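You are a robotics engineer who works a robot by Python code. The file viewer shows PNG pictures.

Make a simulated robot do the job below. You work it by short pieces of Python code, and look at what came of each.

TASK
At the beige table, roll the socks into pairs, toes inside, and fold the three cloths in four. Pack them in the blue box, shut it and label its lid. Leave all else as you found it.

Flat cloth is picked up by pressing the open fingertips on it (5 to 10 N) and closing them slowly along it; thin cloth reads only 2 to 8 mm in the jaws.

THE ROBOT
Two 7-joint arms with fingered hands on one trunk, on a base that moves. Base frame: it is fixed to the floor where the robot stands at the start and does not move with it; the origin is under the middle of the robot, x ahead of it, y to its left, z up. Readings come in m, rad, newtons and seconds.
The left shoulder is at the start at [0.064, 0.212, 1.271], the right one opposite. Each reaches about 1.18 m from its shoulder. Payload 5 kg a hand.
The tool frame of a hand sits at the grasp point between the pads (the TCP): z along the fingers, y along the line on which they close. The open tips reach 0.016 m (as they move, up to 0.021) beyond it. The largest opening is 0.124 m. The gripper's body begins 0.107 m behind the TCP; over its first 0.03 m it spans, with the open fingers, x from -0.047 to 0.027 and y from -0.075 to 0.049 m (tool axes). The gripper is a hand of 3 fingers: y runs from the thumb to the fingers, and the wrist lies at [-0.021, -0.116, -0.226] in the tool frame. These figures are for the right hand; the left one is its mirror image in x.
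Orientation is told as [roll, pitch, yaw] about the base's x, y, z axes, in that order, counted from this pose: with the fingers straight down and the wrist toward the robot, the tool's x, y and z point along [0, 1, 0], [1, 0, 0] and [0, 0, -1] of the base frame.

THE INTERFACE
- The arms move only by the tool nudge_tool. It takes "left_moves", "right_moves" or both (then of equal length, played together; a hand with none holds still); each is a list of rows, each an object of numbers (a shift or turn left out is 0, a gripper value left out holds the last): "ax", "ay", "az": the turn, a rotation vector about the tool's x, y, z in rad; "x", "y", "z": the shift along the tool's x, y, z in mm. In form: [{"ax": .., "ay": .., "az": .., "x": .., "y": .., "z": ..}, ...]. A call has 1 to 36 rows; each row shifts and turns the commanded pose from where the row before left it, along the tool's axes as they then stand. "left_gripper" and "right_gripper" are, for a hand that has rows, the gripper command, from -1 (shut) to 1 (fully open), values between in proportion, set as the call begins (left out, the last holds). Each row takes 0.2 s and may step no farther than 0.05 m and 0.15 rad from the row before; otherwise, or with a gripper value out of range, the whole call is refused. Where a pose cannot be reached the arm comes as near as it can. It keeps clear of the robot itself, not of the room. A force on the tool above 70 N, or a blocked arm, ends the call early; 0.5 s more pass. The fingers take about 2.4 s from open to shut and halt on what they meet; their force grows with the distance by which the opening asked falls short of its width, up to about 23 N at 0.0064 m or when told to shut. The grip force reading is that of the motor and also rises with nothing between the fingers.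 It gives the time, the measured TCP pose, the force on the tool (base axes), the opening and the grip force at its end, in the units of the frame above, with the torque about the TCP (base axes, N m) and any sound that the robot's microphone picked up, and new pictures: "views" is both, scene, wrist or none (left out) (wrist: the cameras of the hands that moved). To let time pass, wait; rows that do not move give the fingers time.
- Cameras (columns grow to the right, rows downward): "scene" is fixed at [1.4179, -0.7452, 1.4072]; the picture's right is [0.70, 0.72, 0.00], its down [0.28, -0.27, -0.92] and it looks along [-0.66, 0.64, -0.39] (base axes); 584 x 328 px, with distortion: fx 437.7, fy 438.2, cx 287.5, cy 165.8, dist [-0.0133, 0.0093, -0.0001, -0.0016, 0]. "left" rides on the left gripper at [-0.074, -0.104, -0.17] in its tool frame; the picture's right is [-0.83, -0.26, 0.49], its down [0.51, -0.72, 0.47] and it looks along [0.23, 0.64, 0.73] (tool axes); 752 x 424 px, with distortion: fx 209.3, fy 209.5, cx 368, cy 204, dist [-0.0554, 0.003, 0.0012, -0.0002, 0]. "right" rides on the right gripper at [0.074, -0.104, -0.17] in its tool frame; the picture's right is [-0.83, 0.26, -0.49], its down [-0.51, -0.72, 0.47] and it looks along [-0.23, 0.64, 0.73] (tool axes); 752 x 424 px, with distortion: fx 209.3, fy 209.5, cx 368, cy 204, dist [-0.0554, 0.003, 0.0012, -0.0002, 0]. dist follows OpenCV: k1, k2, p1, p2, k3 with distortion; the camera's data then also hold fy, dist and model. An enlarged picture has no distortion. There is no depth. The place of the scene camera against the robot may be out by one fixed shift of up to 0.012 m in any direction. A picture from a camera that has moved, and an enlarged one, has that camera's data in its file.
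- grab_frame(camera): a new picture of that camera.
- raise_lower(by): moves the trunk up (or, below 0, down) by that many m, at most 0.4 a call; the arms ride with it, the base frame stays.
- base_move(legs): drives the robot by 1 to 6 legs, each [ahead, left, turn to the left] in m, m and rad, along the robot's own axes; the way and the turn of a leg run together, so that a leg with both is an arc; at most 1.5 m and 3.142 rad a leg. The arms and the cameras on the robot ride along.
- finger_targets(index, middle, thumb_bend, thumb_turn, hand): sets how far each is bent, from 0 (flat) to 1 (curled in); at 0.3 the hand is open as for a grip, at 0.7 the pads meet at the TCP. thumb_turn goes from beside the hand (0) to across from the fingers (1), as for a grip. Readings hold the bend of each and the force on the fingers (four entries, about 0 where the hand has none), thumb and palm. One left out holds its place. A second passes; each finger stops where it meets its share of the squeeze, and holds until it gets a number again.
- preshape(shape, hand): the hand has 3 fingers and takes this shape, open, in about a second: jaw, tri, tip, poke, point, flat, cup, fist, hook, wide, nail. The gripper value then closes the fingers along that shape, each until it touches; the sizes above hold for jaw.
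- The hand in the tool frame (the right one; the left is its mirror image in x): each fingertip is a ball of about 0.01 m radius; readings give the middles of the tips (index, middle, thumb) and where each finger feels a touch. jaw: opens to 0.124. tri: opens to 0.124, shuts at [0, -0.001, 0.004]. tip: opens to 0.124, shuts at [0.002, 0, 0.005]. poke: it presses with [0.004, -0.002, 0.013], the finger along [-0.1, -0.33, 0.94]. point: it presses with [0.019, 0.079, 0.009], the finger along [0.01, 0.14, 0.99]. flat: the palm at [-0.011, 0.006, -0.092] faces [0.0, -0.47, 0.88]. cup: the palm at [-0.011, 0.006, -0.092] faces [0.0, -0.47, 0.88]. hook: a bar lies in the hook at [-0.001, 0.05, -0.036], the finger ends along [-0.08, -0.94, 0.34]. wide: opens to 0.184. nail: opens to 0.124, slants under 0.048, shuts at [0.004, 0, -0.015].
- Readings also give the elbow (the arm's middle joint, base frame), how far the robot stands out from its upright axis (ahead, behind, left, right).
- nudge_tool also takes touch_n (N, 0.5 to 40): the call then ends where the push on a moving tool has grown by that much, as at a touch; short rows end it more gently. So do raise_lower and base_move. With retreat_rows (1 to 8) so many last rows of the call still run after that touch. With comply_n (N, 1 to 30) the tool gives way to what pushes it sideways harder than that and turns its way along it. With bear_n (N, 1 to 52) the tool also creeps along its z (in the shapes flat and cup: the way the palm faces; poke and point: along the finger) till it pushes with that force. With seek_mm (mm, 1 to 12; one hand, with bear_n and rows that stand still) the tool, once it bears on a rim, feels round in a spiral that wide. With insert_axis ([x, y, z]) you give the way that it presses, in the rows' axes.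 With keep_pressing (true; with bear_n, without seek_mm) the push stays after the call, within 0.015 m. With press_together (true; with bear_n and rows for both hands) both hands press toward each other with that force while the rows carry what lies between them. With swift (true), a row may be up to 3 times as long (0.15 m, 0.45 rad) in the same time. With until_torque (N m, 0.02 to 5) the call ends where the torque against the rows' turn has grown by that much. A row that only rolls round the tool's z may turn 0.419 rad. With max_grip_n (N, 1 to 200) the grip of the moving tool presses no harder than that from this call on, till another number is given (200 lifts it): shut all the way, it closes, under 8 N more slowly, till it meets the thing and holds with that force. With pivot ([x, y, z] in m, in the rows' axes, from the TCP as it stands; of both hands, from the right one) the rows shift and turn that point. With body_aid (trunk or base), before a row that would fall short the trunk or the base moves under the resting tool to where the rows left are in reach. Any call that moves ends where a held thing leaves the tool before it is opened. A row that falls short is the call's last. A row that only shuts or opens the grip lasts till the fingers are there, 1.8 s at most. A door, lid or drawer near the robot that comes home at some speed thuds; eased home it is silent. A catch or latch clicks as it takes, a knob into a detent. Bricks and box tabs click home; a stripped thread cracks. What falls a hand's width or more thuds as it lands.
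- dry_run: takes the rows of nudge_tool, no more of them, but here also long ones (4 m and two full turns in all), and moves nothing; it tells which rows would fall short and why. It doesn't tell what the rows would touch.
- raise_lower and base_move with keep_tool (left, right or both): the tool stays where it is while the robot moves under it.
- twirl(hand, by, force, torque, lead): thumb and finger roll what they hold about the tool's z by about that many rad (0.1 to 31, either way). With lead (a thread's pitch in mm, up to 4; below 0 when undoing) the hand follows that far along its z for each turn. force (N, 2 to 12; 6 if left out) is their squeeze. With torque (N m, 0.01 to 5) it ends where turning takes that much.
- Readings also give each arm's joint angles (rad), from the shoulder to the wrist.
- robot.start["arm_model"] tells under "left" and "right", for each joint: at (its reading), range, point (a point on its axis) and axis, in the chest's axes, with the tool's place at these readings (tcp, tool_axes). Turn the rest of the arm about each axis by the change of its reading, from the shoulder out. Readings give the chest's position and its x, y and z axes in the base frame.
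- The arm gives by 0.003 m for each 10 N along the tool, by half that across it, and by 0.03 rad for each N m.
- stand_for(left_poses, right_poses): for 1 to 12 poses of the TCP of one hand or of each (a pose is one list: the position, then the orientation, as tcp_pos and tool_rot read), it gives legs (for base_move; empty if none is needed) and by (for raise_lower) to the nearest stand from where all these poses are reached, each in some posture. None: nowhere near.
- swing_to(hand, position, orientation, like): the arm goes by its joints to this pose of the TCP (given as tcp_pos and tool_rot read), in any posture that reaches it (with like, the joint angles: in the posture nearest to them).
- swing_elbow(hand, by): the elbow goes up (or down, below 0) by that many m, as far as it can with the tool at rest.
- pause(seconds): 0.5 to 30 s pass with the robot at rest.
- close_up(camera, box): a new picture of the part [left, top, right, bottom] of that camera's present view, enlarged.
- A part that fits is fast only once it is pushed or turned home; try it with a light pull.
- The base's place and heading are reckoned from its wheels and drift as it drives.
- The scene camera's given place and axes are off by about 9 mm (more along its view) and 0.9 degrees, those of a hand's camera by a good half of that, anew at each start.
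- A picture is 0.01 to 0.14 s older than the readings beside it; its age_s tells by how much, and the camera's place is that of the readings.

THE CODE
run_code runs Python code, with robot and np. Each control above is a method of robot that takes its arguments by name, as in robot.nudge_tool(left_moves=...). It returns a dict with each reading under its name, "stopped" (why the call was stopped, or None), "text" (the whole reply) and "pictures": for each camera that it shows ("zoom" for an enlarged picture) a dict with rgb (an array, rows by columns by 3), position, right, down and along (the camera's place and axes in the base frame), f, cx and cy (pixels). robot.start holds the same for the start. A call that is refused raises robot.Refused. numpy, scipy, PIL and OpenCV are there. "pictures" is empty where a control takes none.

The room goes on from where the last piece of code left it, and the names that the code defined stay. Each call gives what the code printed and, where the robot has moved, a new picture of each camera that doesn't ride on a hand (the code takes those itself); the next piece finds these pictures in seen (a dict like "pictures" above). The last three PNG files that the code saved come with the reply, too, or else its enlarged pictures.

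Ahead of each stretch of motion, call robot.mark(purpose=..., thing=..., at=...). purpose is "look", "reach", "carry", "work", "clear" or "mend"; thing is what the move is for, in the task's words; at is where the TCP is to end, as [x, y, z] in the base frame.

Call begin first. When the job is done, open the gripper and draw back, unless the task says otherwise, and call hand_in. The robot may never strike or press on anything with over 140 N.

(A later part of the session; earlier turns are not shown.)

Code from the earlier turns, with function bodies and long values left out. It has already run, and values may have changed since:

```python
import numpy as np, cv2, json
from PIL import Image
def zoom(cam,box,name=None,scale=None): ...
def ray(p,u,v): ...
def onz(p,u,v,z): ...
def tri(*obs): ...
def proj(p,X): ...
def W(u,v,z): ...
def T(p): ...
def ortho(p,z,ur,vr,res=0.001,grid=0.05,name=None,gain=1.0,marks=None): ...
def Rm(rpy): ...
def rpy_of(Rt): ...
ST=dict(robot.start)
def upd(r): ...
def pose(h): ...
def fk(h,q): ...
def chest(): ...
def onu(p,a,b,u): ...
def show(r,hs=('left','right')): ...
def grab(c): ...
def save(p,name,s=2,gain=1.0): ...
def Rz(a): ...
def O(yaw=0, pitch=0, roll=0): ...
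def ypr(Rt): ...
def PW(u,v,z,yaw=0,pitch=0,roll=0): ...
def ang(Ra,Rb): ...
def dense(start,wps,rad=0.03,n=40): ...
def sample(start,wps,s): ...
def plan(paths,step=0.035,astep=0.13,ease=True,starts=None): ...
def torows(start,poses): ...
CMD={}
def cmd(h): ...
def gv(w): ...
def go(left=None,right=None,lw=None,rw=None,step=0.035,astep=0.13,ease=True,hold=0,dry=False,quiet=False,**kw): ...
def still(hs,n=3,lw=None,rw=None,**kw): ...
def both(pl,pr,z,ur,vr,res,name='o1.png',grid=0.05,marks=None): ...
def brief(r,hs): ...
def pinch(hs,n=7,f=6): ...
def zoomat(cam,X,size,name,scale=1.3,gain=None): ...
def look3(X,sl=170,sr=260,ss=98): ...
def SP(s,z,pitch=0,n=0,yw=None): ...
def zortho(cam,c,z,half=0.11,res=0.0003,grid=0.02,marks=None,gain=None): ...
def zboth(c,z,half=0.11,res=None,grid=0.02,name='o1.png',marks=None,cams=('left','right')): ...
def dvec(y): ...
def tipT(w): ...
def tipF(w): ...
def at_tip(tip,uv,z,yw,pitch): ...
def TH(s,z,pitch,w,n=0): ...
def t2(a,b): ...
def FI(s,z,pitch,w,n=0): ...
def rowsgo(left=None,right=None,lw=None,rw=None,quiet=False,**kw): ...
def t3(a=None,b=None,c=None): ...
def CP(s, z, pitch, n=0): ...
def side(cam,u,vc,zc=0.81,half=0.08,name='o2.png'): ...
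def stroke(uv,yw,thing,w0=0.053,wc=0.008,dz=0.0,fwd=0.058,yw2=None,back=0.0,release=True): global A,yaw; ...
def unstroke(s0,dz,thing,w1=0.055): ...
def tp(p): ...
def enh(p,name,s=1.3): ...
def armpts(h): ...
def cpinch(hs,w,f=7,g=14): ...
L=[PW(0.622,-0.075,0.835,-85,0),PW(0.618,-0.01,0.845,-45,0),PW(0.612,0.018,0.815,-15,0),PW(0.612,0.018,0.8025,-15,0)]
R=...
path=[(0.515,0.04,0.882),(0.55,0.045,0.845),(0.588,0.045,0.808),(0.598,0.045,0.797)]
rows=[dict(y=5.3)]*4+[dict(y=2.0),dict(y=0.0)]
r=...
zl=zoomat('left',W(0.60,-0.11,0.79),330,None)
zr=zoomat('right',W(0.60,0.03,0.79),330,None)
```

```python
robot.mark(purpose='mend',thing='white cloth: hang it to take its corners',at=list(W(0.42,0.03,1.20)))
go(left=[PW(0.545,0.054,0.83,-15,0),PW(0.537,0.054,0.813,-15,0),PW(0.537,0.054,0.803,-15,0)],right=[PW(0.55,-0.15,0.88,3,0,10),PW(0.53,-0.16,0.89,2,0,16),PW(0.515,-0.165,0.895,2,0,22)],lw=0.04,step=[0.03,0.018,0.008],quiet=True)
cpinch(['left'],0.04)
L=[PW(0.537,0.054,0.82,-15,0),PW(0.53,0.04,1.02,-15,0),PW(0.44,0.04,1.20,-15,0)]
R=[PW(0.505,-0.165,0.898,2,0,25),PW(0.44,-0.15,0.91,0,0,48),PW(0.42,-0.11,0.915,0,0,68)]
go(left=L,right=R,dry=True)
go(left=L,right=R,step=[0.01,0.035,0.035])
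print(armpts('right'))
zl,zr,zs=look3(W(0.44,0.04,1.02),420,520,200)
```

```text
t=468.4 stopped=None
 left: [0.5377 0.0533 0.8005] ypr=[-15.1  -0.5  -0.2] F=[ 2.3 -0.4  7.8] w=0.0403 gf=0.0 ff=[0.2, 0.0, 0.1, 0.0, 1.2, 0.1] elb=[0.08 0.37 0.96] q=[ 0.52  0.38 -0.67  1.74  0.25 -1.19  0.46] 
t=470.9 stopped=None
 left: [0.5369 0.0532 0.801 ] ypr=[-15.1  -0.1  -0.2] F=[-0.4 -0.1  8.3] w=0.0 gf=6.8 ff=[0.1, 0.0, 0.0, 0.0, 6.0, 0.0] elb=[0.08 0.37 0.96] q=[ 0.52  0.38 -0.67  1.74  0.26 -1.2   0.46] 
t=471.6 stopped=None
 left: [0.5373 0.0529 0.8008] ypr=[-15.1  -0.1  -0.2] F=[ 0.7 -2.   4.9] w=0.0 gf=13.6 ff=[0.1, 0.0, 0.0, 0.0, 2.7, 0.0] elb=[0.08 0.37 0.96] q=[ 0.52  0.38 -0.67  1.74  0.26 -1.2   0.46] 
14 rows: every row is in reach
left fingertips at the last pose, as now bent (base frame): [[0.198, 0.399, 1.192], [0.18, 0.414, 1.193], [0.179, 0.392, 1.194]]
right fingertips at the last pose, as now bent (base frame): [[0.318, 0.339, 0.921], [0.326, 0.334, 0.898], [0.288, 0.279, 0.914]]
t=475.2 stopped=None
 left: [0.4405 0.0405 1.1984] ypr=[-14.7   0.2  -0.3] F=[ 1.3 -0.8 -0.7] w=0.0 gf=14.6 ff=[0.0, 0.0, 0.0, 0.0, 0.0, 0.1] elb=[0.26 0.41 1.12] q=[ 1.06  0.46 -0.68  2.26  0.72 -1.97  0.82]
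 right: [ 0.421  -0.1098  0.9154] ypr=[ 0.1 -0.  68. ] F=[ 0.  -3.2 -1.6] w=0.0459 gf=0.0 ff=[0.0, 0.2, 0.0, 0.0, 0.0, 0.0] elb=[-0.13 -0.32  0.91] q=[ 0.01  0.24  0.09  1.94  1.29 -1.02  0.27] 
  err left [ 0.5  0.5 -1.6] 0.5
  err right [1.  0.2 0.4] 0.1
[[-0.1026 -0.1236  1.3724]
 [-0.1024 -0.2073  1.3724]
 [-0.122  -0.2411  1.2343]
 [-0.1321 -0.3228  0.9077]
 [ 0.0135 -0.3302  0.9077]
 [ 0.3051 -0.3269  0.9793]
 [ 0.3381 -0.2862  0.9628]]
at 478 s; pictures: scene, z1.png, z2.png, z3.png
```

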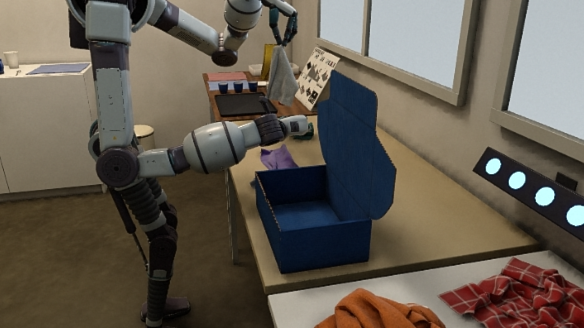

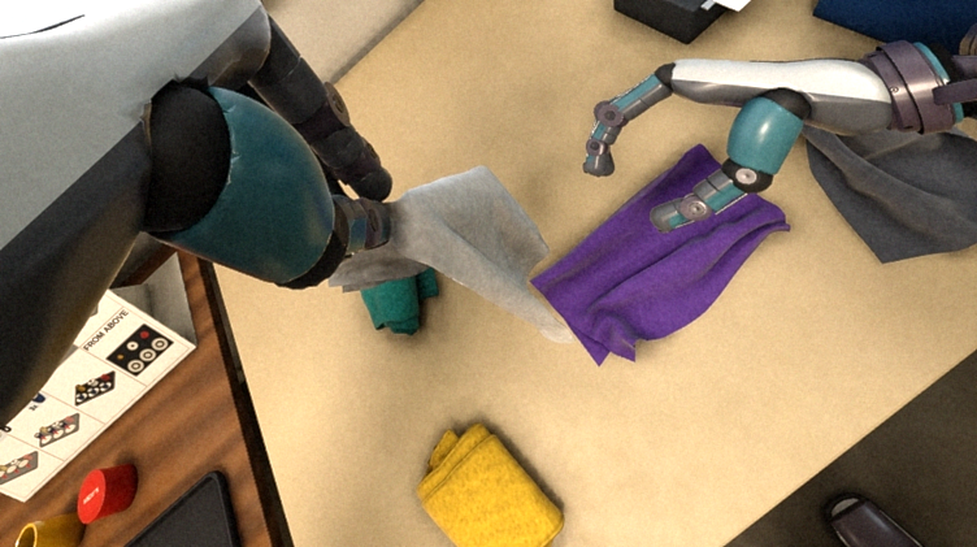

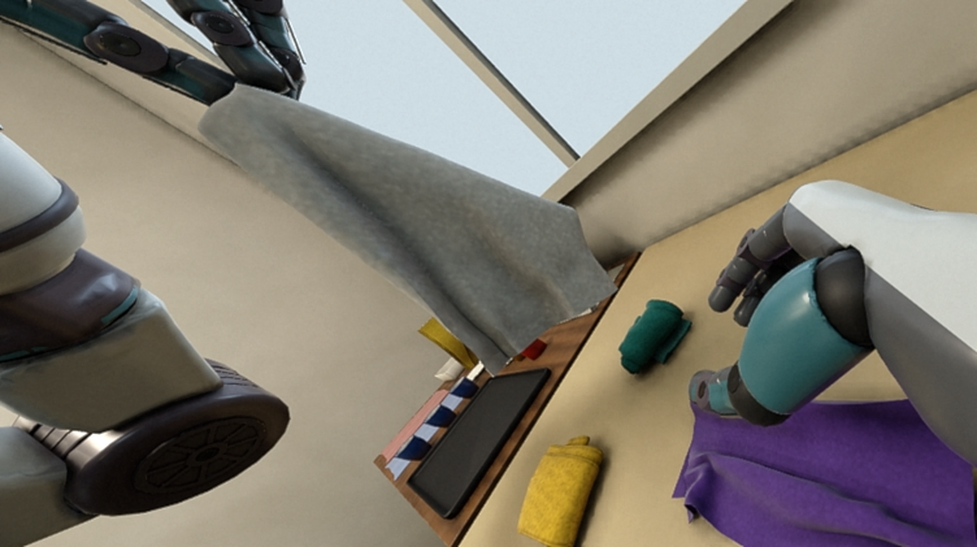

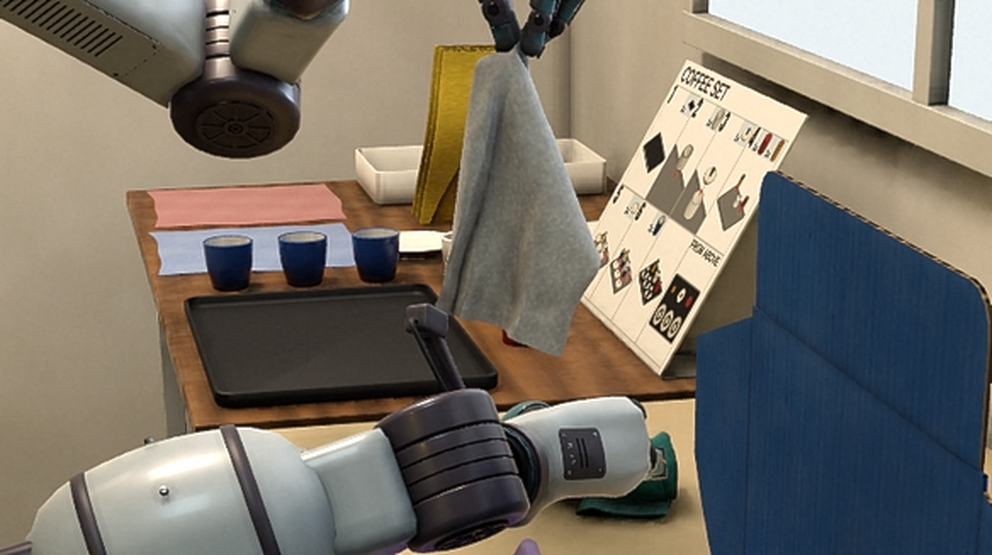

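```python
zl=zoomat('left',W(0.43,0.02,0.97),170,None); zr=zoomat('right',W(0.43,0.02,0.98),260,None); zs=zoomat('scene',W(0.44,0.03,1.0),90,None)
enh(zl,'z1.png'); enh(zr,'z2.png'); enh(zs,'z3.png',1.7)
```

```text
at 479 s; pictures: z1.png, z2.png, z3.png
```

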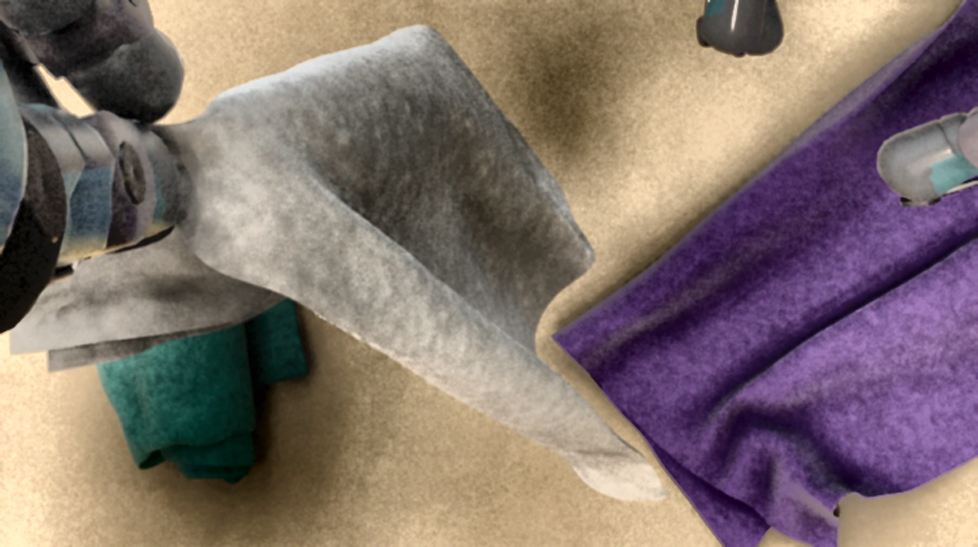

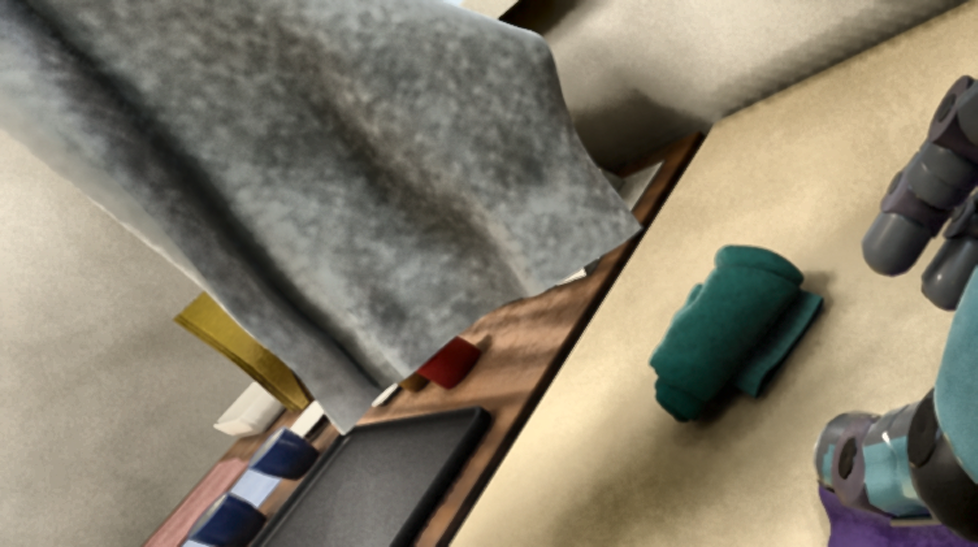

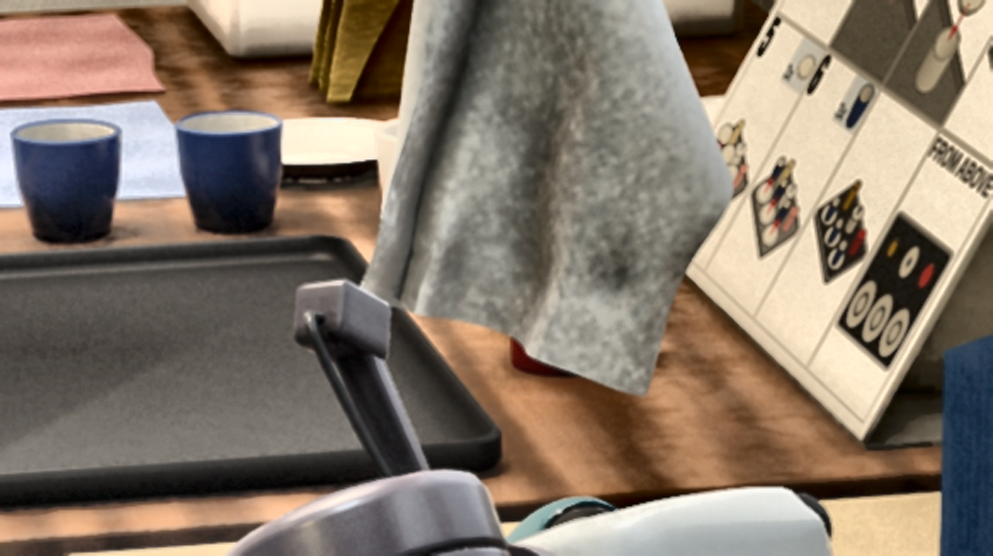

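```python
print('corner',t3((594,260),(640,230)),t3((594,260),(640,230),(643,393)))
print('bulge',t3((428,30),(543,38)),t3((428,30),(543,38),(732,200)))
print('kink',t3((540,320),(527,296)),t3(None,(527,296),(527,345)))
print('fold',t3((665,495),(343,433)))
```

```text
corner (array([ 0.4285, -0.0186,  0.9646]), [0.0198, 0.0198]) (array([ 0.4463, -0.0177,  0.9659]), [0.0362, 0.0046, 0.0321])
bulge (array([ 0.4776, -0.0216,  1.0295]), [0.0037, 0.0037]) (array([ 0.49  , -0.0198,  1.0317]), [0.0153, 0.0055, 0.02])
kink (array([0.4129, 0.0127, 0.9745]), [0.0079, 0.0079]) (array([0.4708, 0.1329, 0.9462]), [0.0059, 0.0059])
fold (array([0.3561, 0.0185, 0.9936]), [0.0046, 0.0046])
at 479 s; pictures: none, as the robot has not moved
```

```python
def epi(src,pts,dst,name,s_src=1.3,s_dst=1.3,rng=(0.1,0.4)):
    im=cv2.resize(np.clip(dst['rgb']*1.2,0,255).astype(np.uint8),None,fx=s_dst,fy=s_dst,interpolation=cv2.INTER_CUBIC)
    cols=[(255,0,0),(0,160,0),(0,0,255),(255,0,255),(0,200,200)]
    for k,(a,b) in enumerate(pts):
        o,d=ray(src,a/s_src,b/s_src); d=d/np.linalg.norm(d)
        ts=np.arange(rng[0],rng[1],0.01); px=proj(dst,o+ts[:,None]*d)*s_dst
        for t,p in zip(ts,px):
            if abs(p).max()<3000:
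                cv2.circle(im,(int(p[0]),int(p[1])),2,cols[k%5],-1)
                if round(t*100)%5==0: cv2.putText(im,f'{t:.2f}',(int(p[0])+3,int(p[1])-3),0,0.4,cols[k%5],1)
    Image.fromarray(im).save(name)
zl=zoomat('left',W(0.43,0.02,0.97),170,None); zr=zoomat('right',W(0.43,0.02,0.98),260,'z2.png')
epi(zr,[(640,230),(543,38),(527,296),(343,433),(400,380)],zl,'z1.png')
```

```text
at 479 s; pictures: z2.png, z1.png
```

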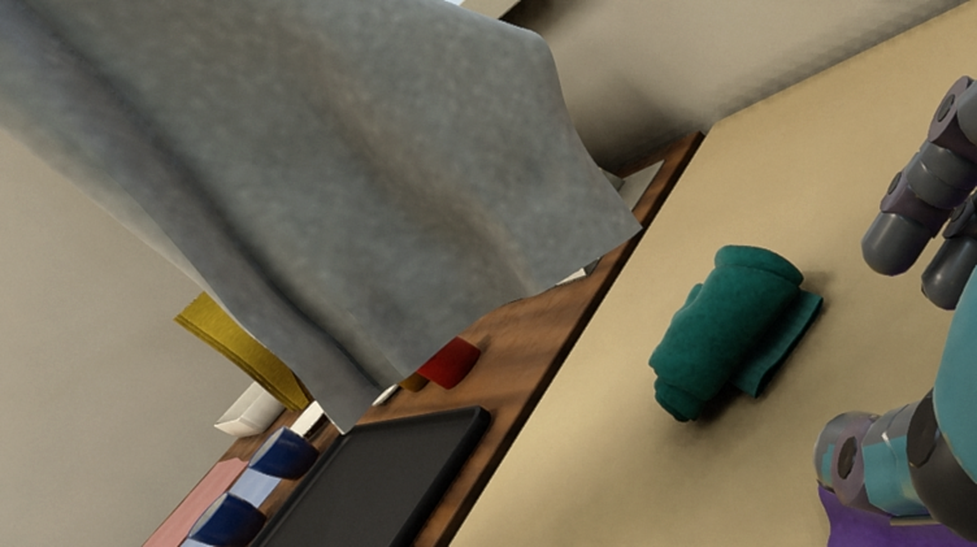

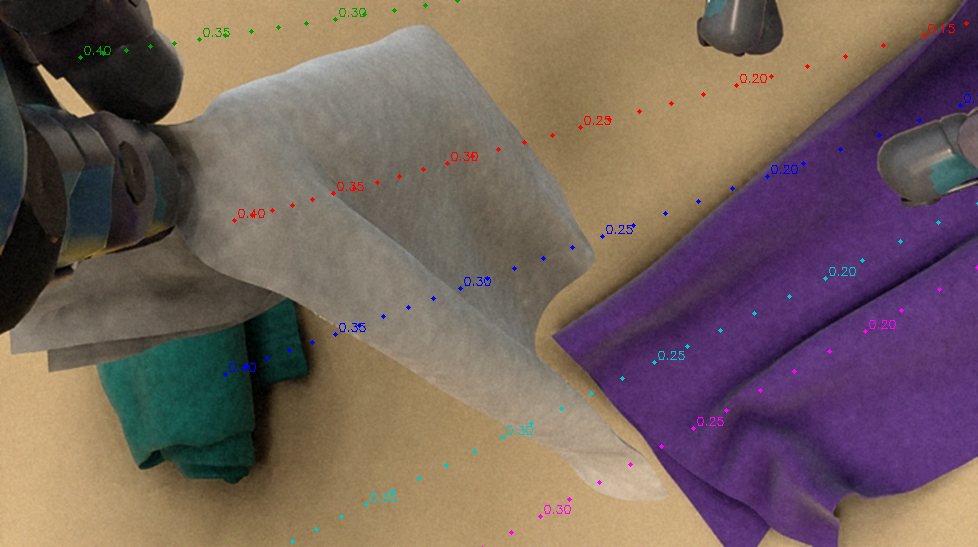

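```python
for t in (0.272,0.285):
    o,d=ray(zr,640/1.3,230/1.3); print(T(o+t*d/np.linalg.norm(d)))
o,d=ray(zr,527/1.3,296/1.3); print(T(o+0.255*d/np.linalg.norm(d)))
robot.mark(purpose='mend',thing='white cloth: take a corner',at=list(W(0.42,0.02,0.965)))
L=[PW(0.45,0.05,1.20,-100,0)]; R=[PW(0.445,-0.065,0.955,22,0,68)]
go(left=L,right=R,dry=True)
go(left=L,right=R,rw=0.04)
zl=zoomat('left',W(0.42,0.0,0.97),170,None); zr=zoomat('right',W(0.42,0.02,0.98),300,'z2.png'); zs=zoomat('scene',W(0.43,0.0,1.0),100,'z3.png',1.7); save(zl,'z1.png',1.3,1.1)
```

```text
[ 0.4516 -0.0178  0.9648]
[ 0.4579 -0.0072  0.9608]
[ 0.4113 -0.0116  0.9823]
13 rows: every row is in reach
left fingertips at the last pose, as now bent (base frame): [[0.184, 0.404, 1.194], [0.199, 0.424, 1.195], [0.177, 0.423, 1.196]]
right fingertips at the last pose, as now bent (base frame): [[0.279, 0.384, 0.96], [0.288, 0.382, 0.938], [0.273, 0.317, 0.953]]
t=482.5 stopped=None
 left: [0.4501 0.0501 1.1996] ypr=[-100.     0.1   -0.1] F=[ 0.5 -0.4 -1. ] w=0.0 gf=13.4 ff=[0.1, 0.1, 0.0, 0.1, 0.1, 0.0] elb=[0.27 0.44 1.17] q=[ 1.16  0.54 -0.68  1.88  1.63 -1.7  -0.58]
 right: [ 0.4441 -0.065   0.9548] ypr=[21.8  0.  68.2] F=[-0.1 -2.6 -2.4] w=0.0407 gf=0.1 ff=[0.0, 0.0, 0.1, 0.1, 0.0, 0.1] elb=[-0.01 -0.35  0.92] q=[ 0.27  0.31 -0.06  1.77  1.47 -1.28  0.18] 
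  err left [ 0.1  0.1 -0.4] 0.2
  err right [-0.9  0.  -0.2] 0.3
at 484 s; pictures: scene, z2.png, z3.png, z1.png
```

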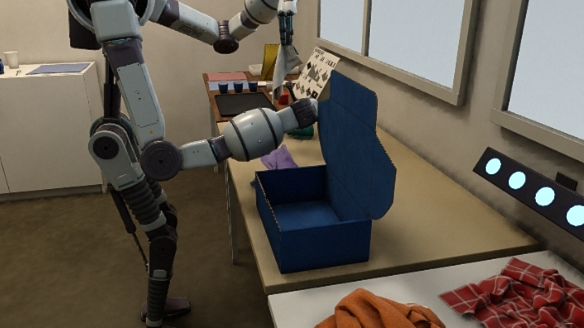

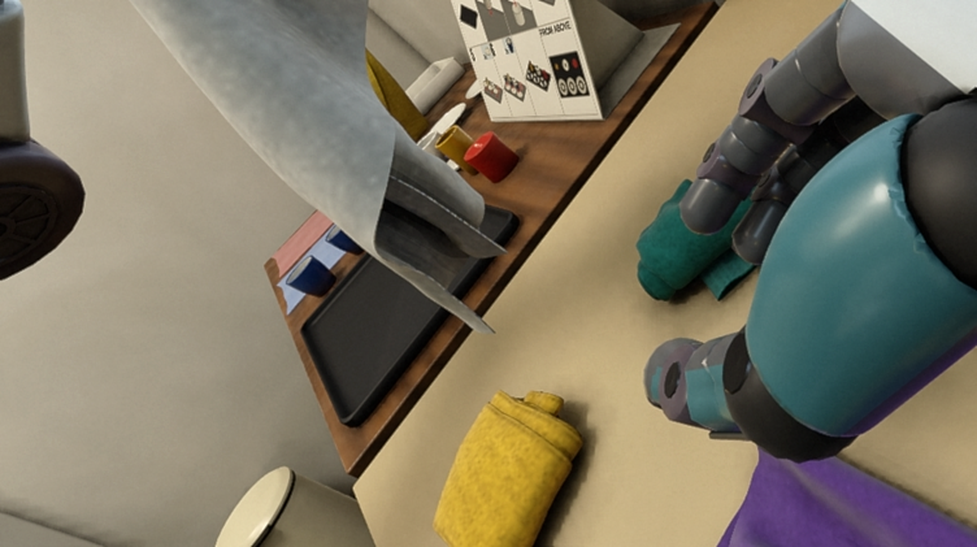

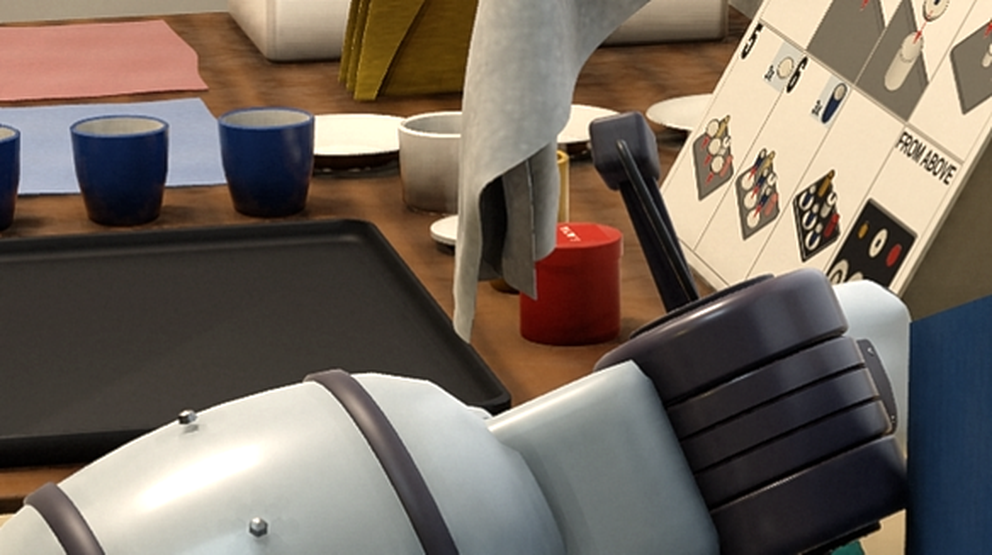

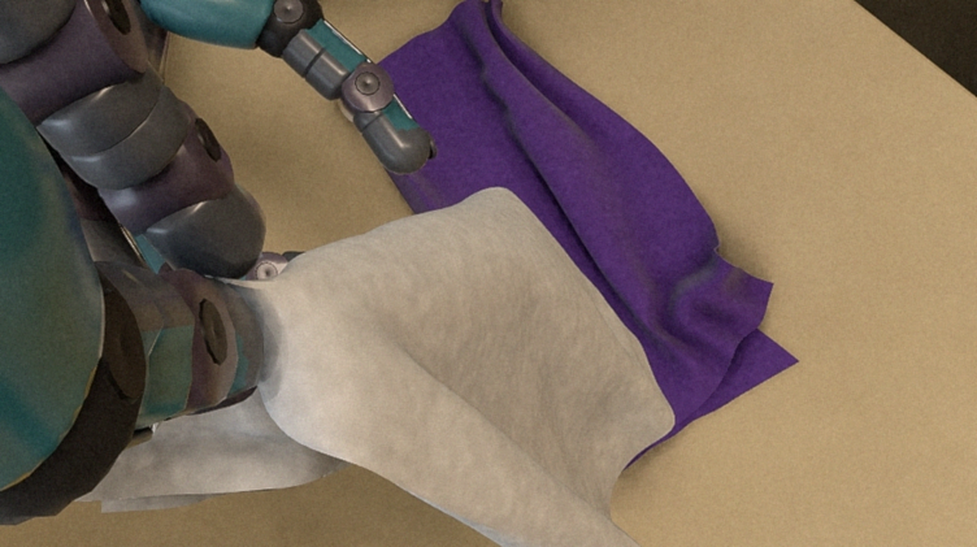

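```python
o,d=ray(zr,493/1.3,333/1.3); d=d/np.linalg.norm(d)
for t in (0.19,0.2,0.21,0.22,0.23,0.24): print(t,T(o+t*d))
print('scene/right',t3(None,(493,333),(465,338)),t3(None,(508,252),(535,298)),t3(None,(376,250),(482,195)))
# scene camera offset check on the right camera housing / left TCP
zs2=zoomat('scene',pose('left')[0],60,None); 
im=cv2.resize(zs2['rgb'],None,fx=1.7,fy=1.7); p=proj(zs2,pose('left')[0])[0]*1.7; cv2.drawMarker(im,(int(p[0]),int(p[1])),(255,0,0),0,20,1); Image.fromarray(im).save('z3.png')
epi(zr,[(493,333),(508,252),(376,250)],zl,'z1.png')
```

```text
0.19 [ 0.3964 -0.0531  1.005 ]
0.2 [ 0.3963 -0.0441  1.0006]
0.21 [ 0.3962 -0.0351  0.9963]
0.22 [ 0.3961 -0.0261  0.9919]
0.23 [ 0.396  -0.0171  0.9876]
0.24 [ 0.3959 -0.0081  0.9832]
scene/right (array([ 0.3999, -0.0475,  0.9978]), [0.0054, 0.0054]) (array([ 0.42  , -0.0684,  1.0175]), [0.0072, 0.0072]) (array([ 0.3973, -0.1119,  1.0607]), [0.0015, 0.0015])
at 484 s; pictures: z3.png, z1.png
```

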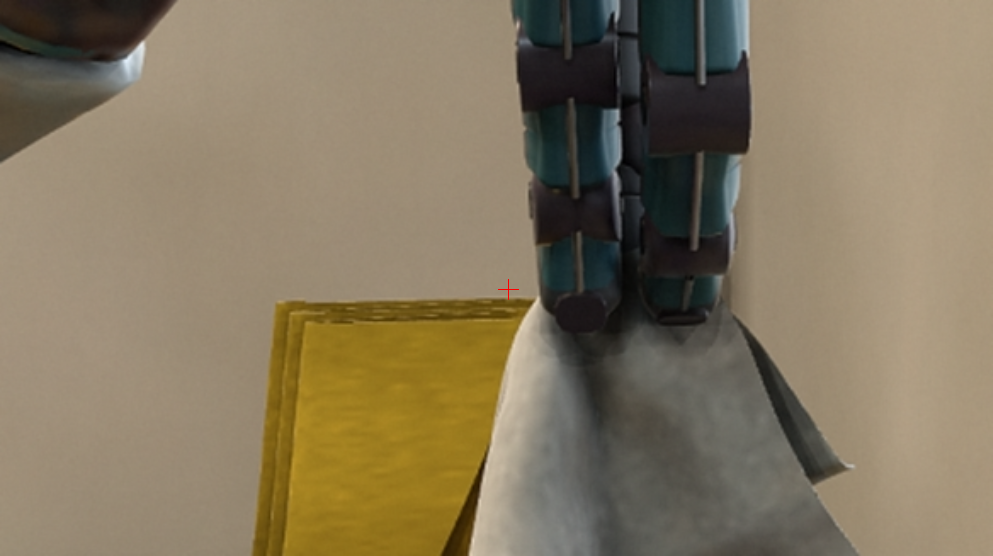

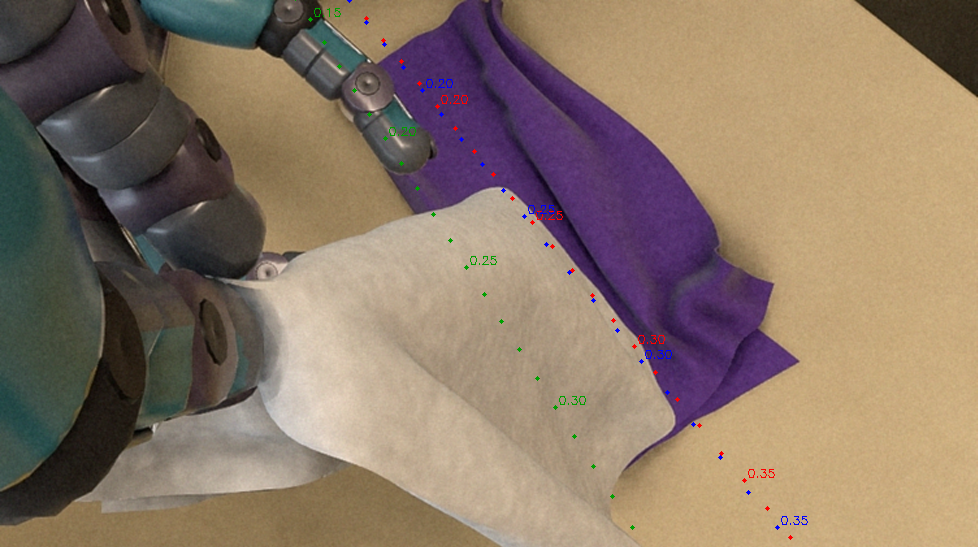

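```python
zr_a=zr
go(right=[PW(0.402,-0.03,0.965,8,0,75),PW(0.393,0.0,0.972,4,0,78)],rw=0.026,step=0.025)
zl=zoomat('left',W(0.40,0.02,0.97),170,'z1.png',gain=1.1); zr=zoomat('right',W(0.40,0.03,0.98),220,'z2.png'); zs=zoomat('scene',W(0.41,0.0,1.0),100,'z3.png',1.7)
```

```text
t=485.2 stopped=None
 right: [ 0.3928 -0.0004  0.9722] ypr=[ 3.9  0.  77.5] F=[ 0.1 -3.2 -1.7] w=0.0259 gf=0.0 ff=[0.0, 0.0, 0.1, 0.0, 0.0, 0.1] elb=[-0.13 -0.31  0.91] q=[ 0.01  0.22 -0.09  2.04  1.3  -0.91  0.4 ] 
  err right [-0.2 -0.4  0.2] 0.5
at 486 s; pictures: scene, z1.png, z2.png, z3.png
```

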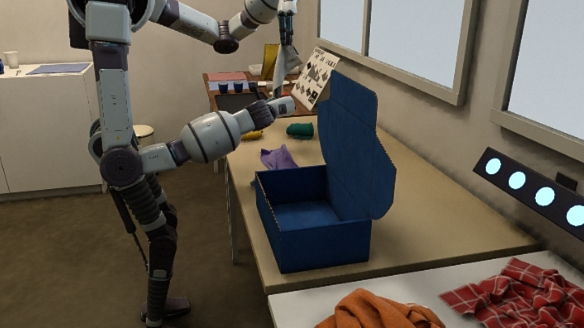

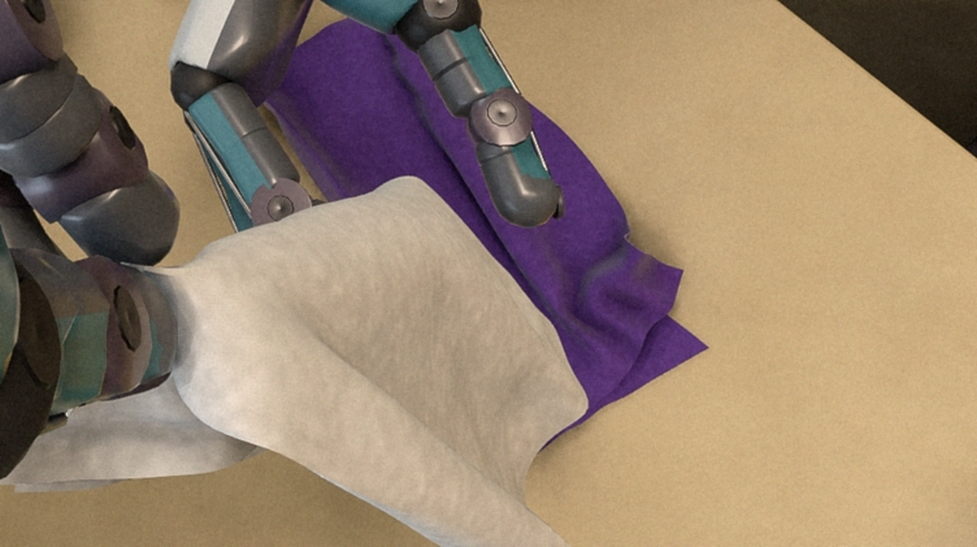

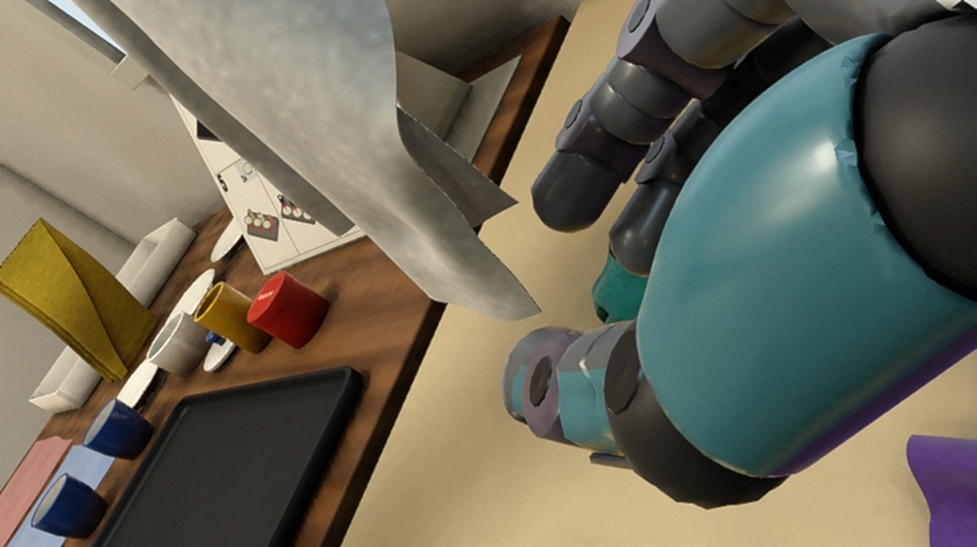

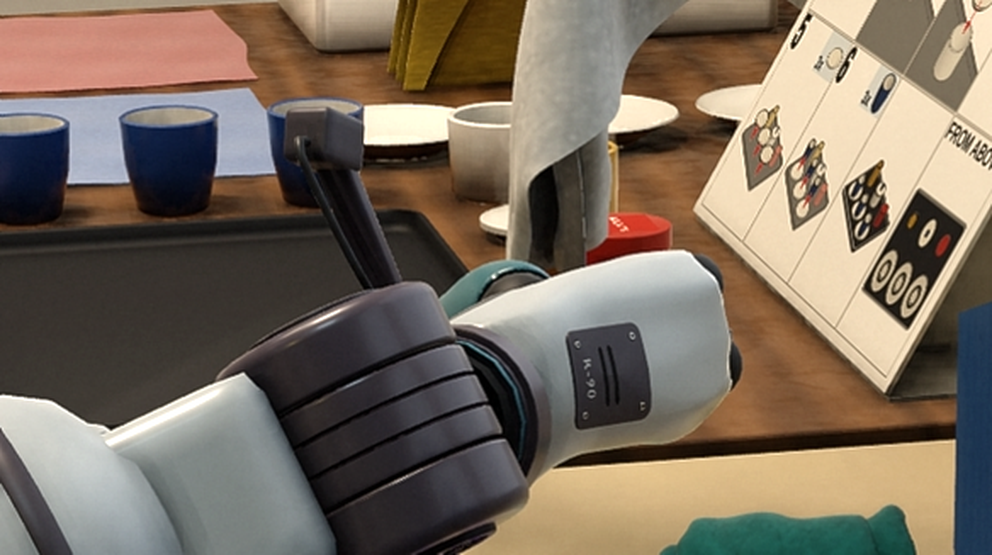

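```python
for a,b in [((493,333),(540,311)),((508,252),(518,202))]:
    x,e=tri((zr_a,a[0]/1.3,a[1]/1.3),(zr,b[0]/1.3,b[1]/1.3)); print(T(x),e)
o,d=ray(zr,443/1.3,302/1.3); d=d/np.linalg.norm(d)
for t in (0.22,0.23,0.24): print(T(o+t*d))
def tips(h):
    p,Rr=pose(h); return np.array([T(p+Rr@np.array(t)) for t in ST[h+'_fingertips']])
print(tips('right'))
im=cv2.resize(zr['rgb'],None,fx=1.3,fy=1.3); p,Rr=pose('right')
for t in ST['right_fingertips']:
    q=proj(zr,p+Rr@np.array(t))[0]*1.3; cv2.drawMarker(im,(int(q[0]),int(q[1])),(255,0,0),0,20,1)
Image.fromarray(im).save('z2.png')
```

```text
[0.3955 0.0258 0.9666] [0.0003, 0.0003]
[0.4254 0.038  0.9781] [0.0002, 0.0002]
[0.3832 0.0264 0.9923]
[0.3869 0.0348 0.9882]
[0.3906 0.0431 0.9842]
[[0.4136 0.0073 0.98  ]
 [0.4145 0.0022 0.9572]
 [0.3721 0.0008 0.971 ]]
at 486 s; pictures: z2.png
```

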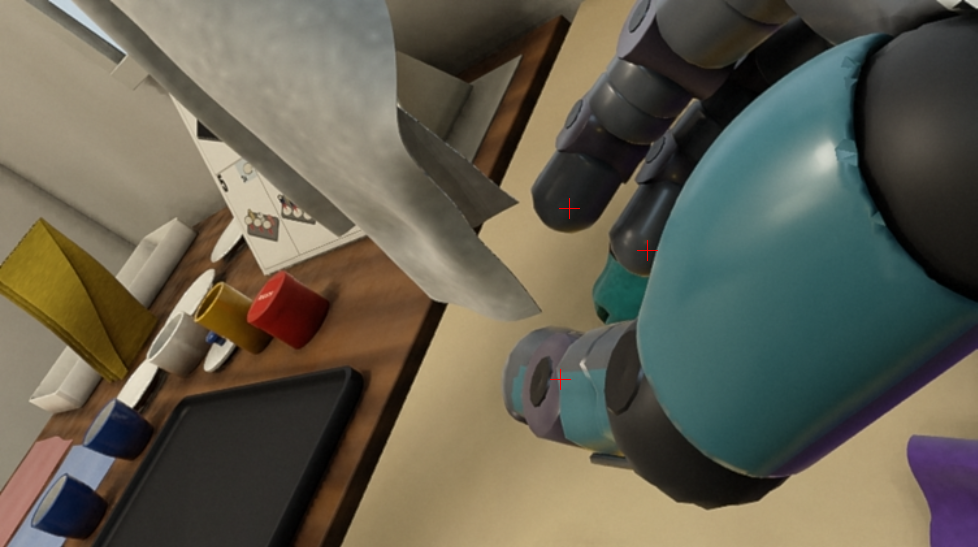

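```python
go(right=[PW(0.392,0.0225,0.978,4,0,78)],step=0.012,quiet=True)
still(['right'],4,rw=0,max_grip_n=16)
zr=zoomat('right',W(0.40,0.03,0.98),220,'z2.png'); zl=zoomat('left',W(0.40,0.02,0.97),170,'z1.png',gain=1.1)
```

```text
t=488.9 stopped=None
 right: [0.3926 0.0227 0.978 ] ypr=[ 4.   0.4 78.2] F=[-0.1 -3.3 -1.8] w=0.0 gf=15.5 ff=[0.0, 0.0, 0.0, 0.0, 0.0, 0.1] elb=[-0.13 -0.31  0.9 ] q=[ 0.02  0.22 -0.15  2.05  1.26 -0.87  0.45]
at 490 s; pictures: scene, z2.png, z1.png
```

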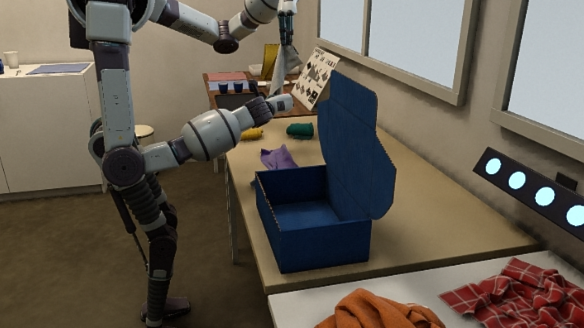

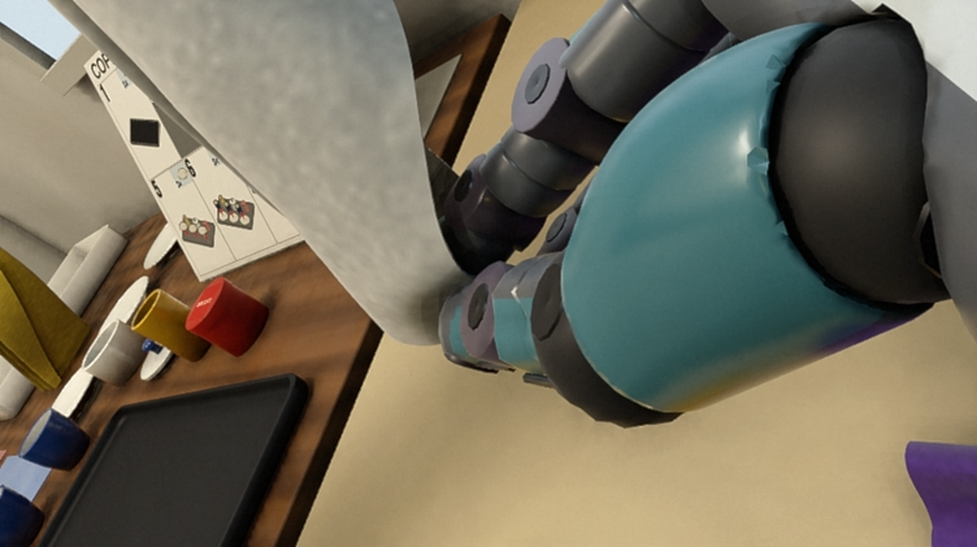

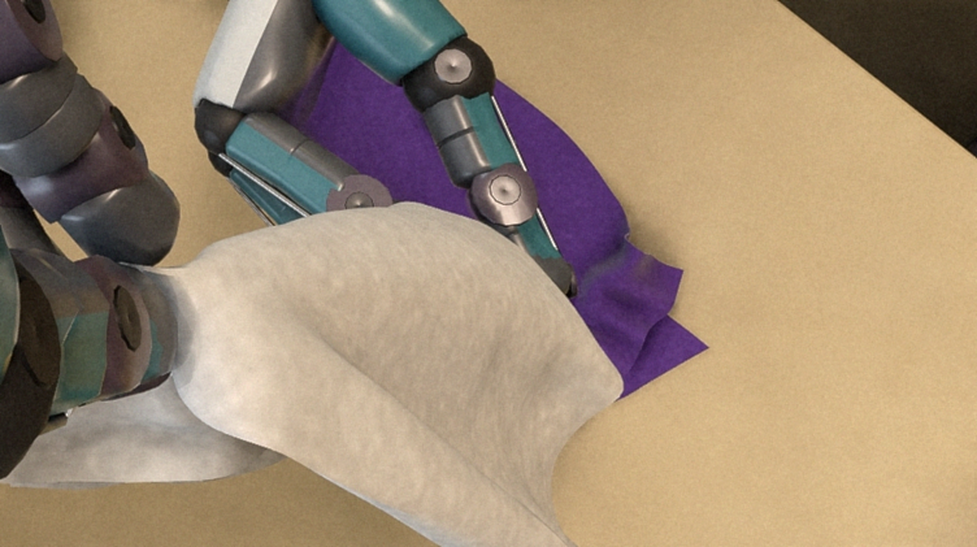

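```python
robot.mark(purpose='mend',thing='white cloth: hang it open from one corner',at=list(W(0.42,-0.04,1.21)))
R=[PW(0.40,-0.04,1.08,3,0,55),PW(0.42,-0.04,1.21,0,0,30)]
L=[PW(0.445,0.125,1.15,-80,0,-10),PW(0.43,0.105,1.08,-55,0,-25)]
go(left=L,right=R,dry=True)
go(left=L,right=R,step=0.03)
zs=zoomat('scene',W(0.42,0.0,1.08),200,'z3.png',1.7); zr=zoomat('right',W(0.42,0.02,1.15),400,'z2.png')
```

```text
9 rows: every row is in reach
left fingertips at the last pose, as now bent (base frame): [[0.134, 0.415, 1.078], [0.13, 0.437, 1.07], [0.116, 0.423, 1.076]]
right fingertips at the last pose, as now bent (base frame): [[0.24, 0.351, 1.211], [0.257, 0.334, 1.2], [0.242, 0.335, 1.206]]
t=492.4 stopped=None
 left: [0.4305 0.1048 1.0801] ypr=[-55.3  -0.1 -24.8] F=[ 1.2 -1.4 -0.7] w=0.0 gf=13.9 ff=[0.1, 0.0, 0.1, 0.1, 0.1, 0.0] elb=[0.14 0.53 1.1 ] q=[ 0.82  0.74 -0.58  1.96  1.52 -1.4   0.02]
 right: [ 0.4193 -0.0411  1.2098] ypr=[ 0.2 -0.3 30.3] F=[ 0.4 -2.3 -0.8] w=0.0 gf=15.3 ff=[0.0, 0.0, 0.0, 0.0, 0.1, 0.0] elb=[ 0.18 -0.42  1.05] q=[ 0.78  0.49 -0.38  2.38  0.79 -1.77  1.14] 
  err left [ 0.5 -0.2  0.1] 0.4
  err right [-0.7 -1.1 -0.2] 0.5
at 494 s; pictures: scene, z3.png, z2.png
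```

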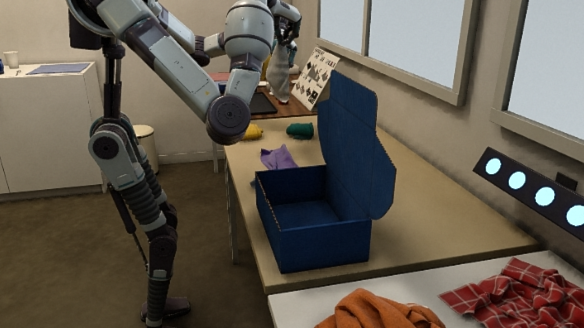

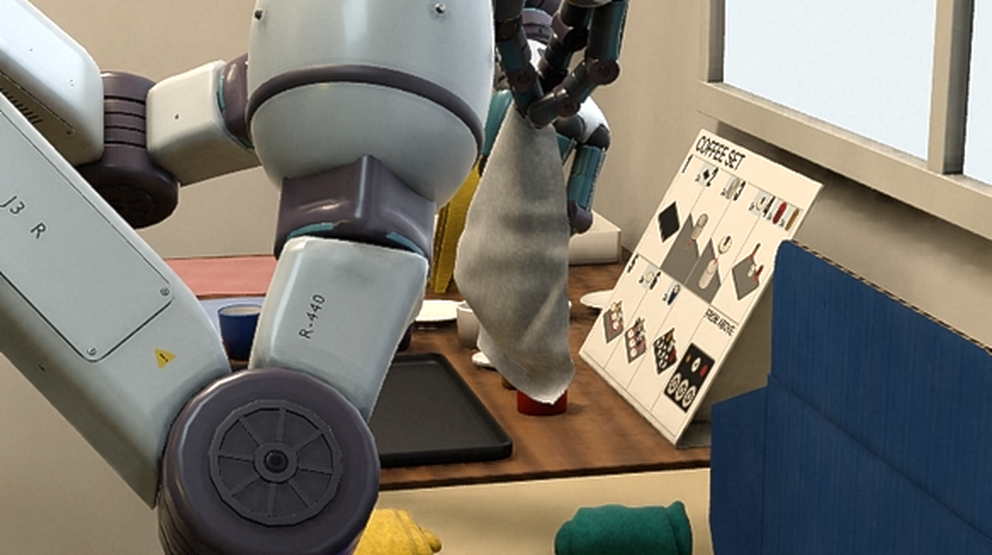

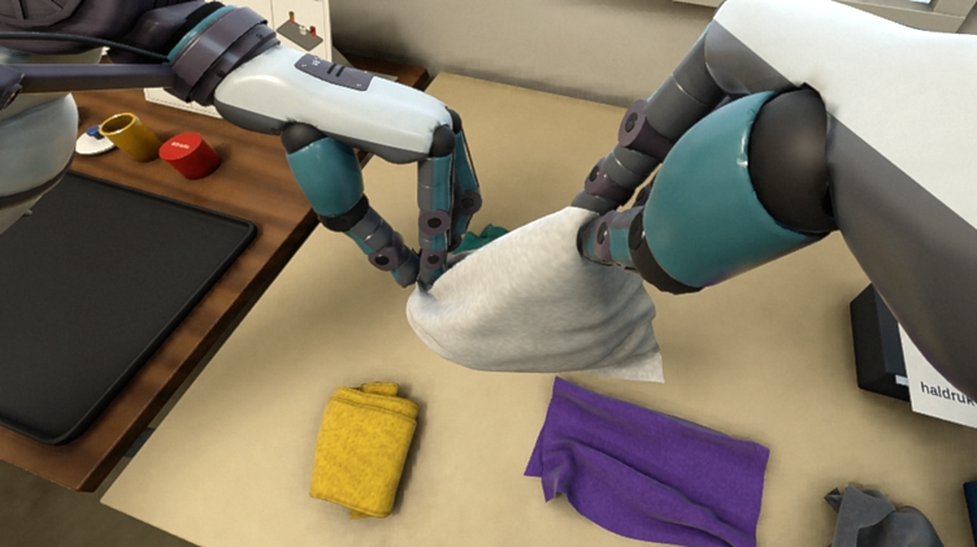

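```python
robot.mark(purpose='mend',thing='white cloth: take the neighbouring corner',at=list(W(0.42,0.03,0.98)))
L=[PW(0.43,0.107,1.08,-50,0,-28),PW(0.43,0.135,1.06,-30,0,-48),PW(0.42,0.12,0.98,-5,0,-72)]
go(left=L,dry=True)
go(left=L,lw=0.04,step=[0.002,0.025,0.03])
zl,zr,zs=look3(W(0.42,-0.03,1.02),440,300,170)
```

```text
11 rows: every row is in reach
left fingertips at the last pose, as now bent (base frame): [[0.119, 0.423, 0.986], [0.111, 0.426, 0.964], [0.105, 0.411, 0.978]]
t=496.9 stopped=None
 left: [0.4203 0.1209 0.98  ] ypr=[ -4.9   0.1 -72.2] F=[ 2.3 -2.6 -0.9] w=0.04 gf=0.0 ff=[0.0, 0.1, 0.0, 0.0, 0.1, 0.1] elb=[-0.09  0.51  1.  ] q=[ 0.1   0.69 -0.23  1.98  1.63 -0.68  0.38] 
  err left [0.3 0.9 0. ] 0.2
at 500 s; pictures: scene, z1.png, z2.png, z3.png
```

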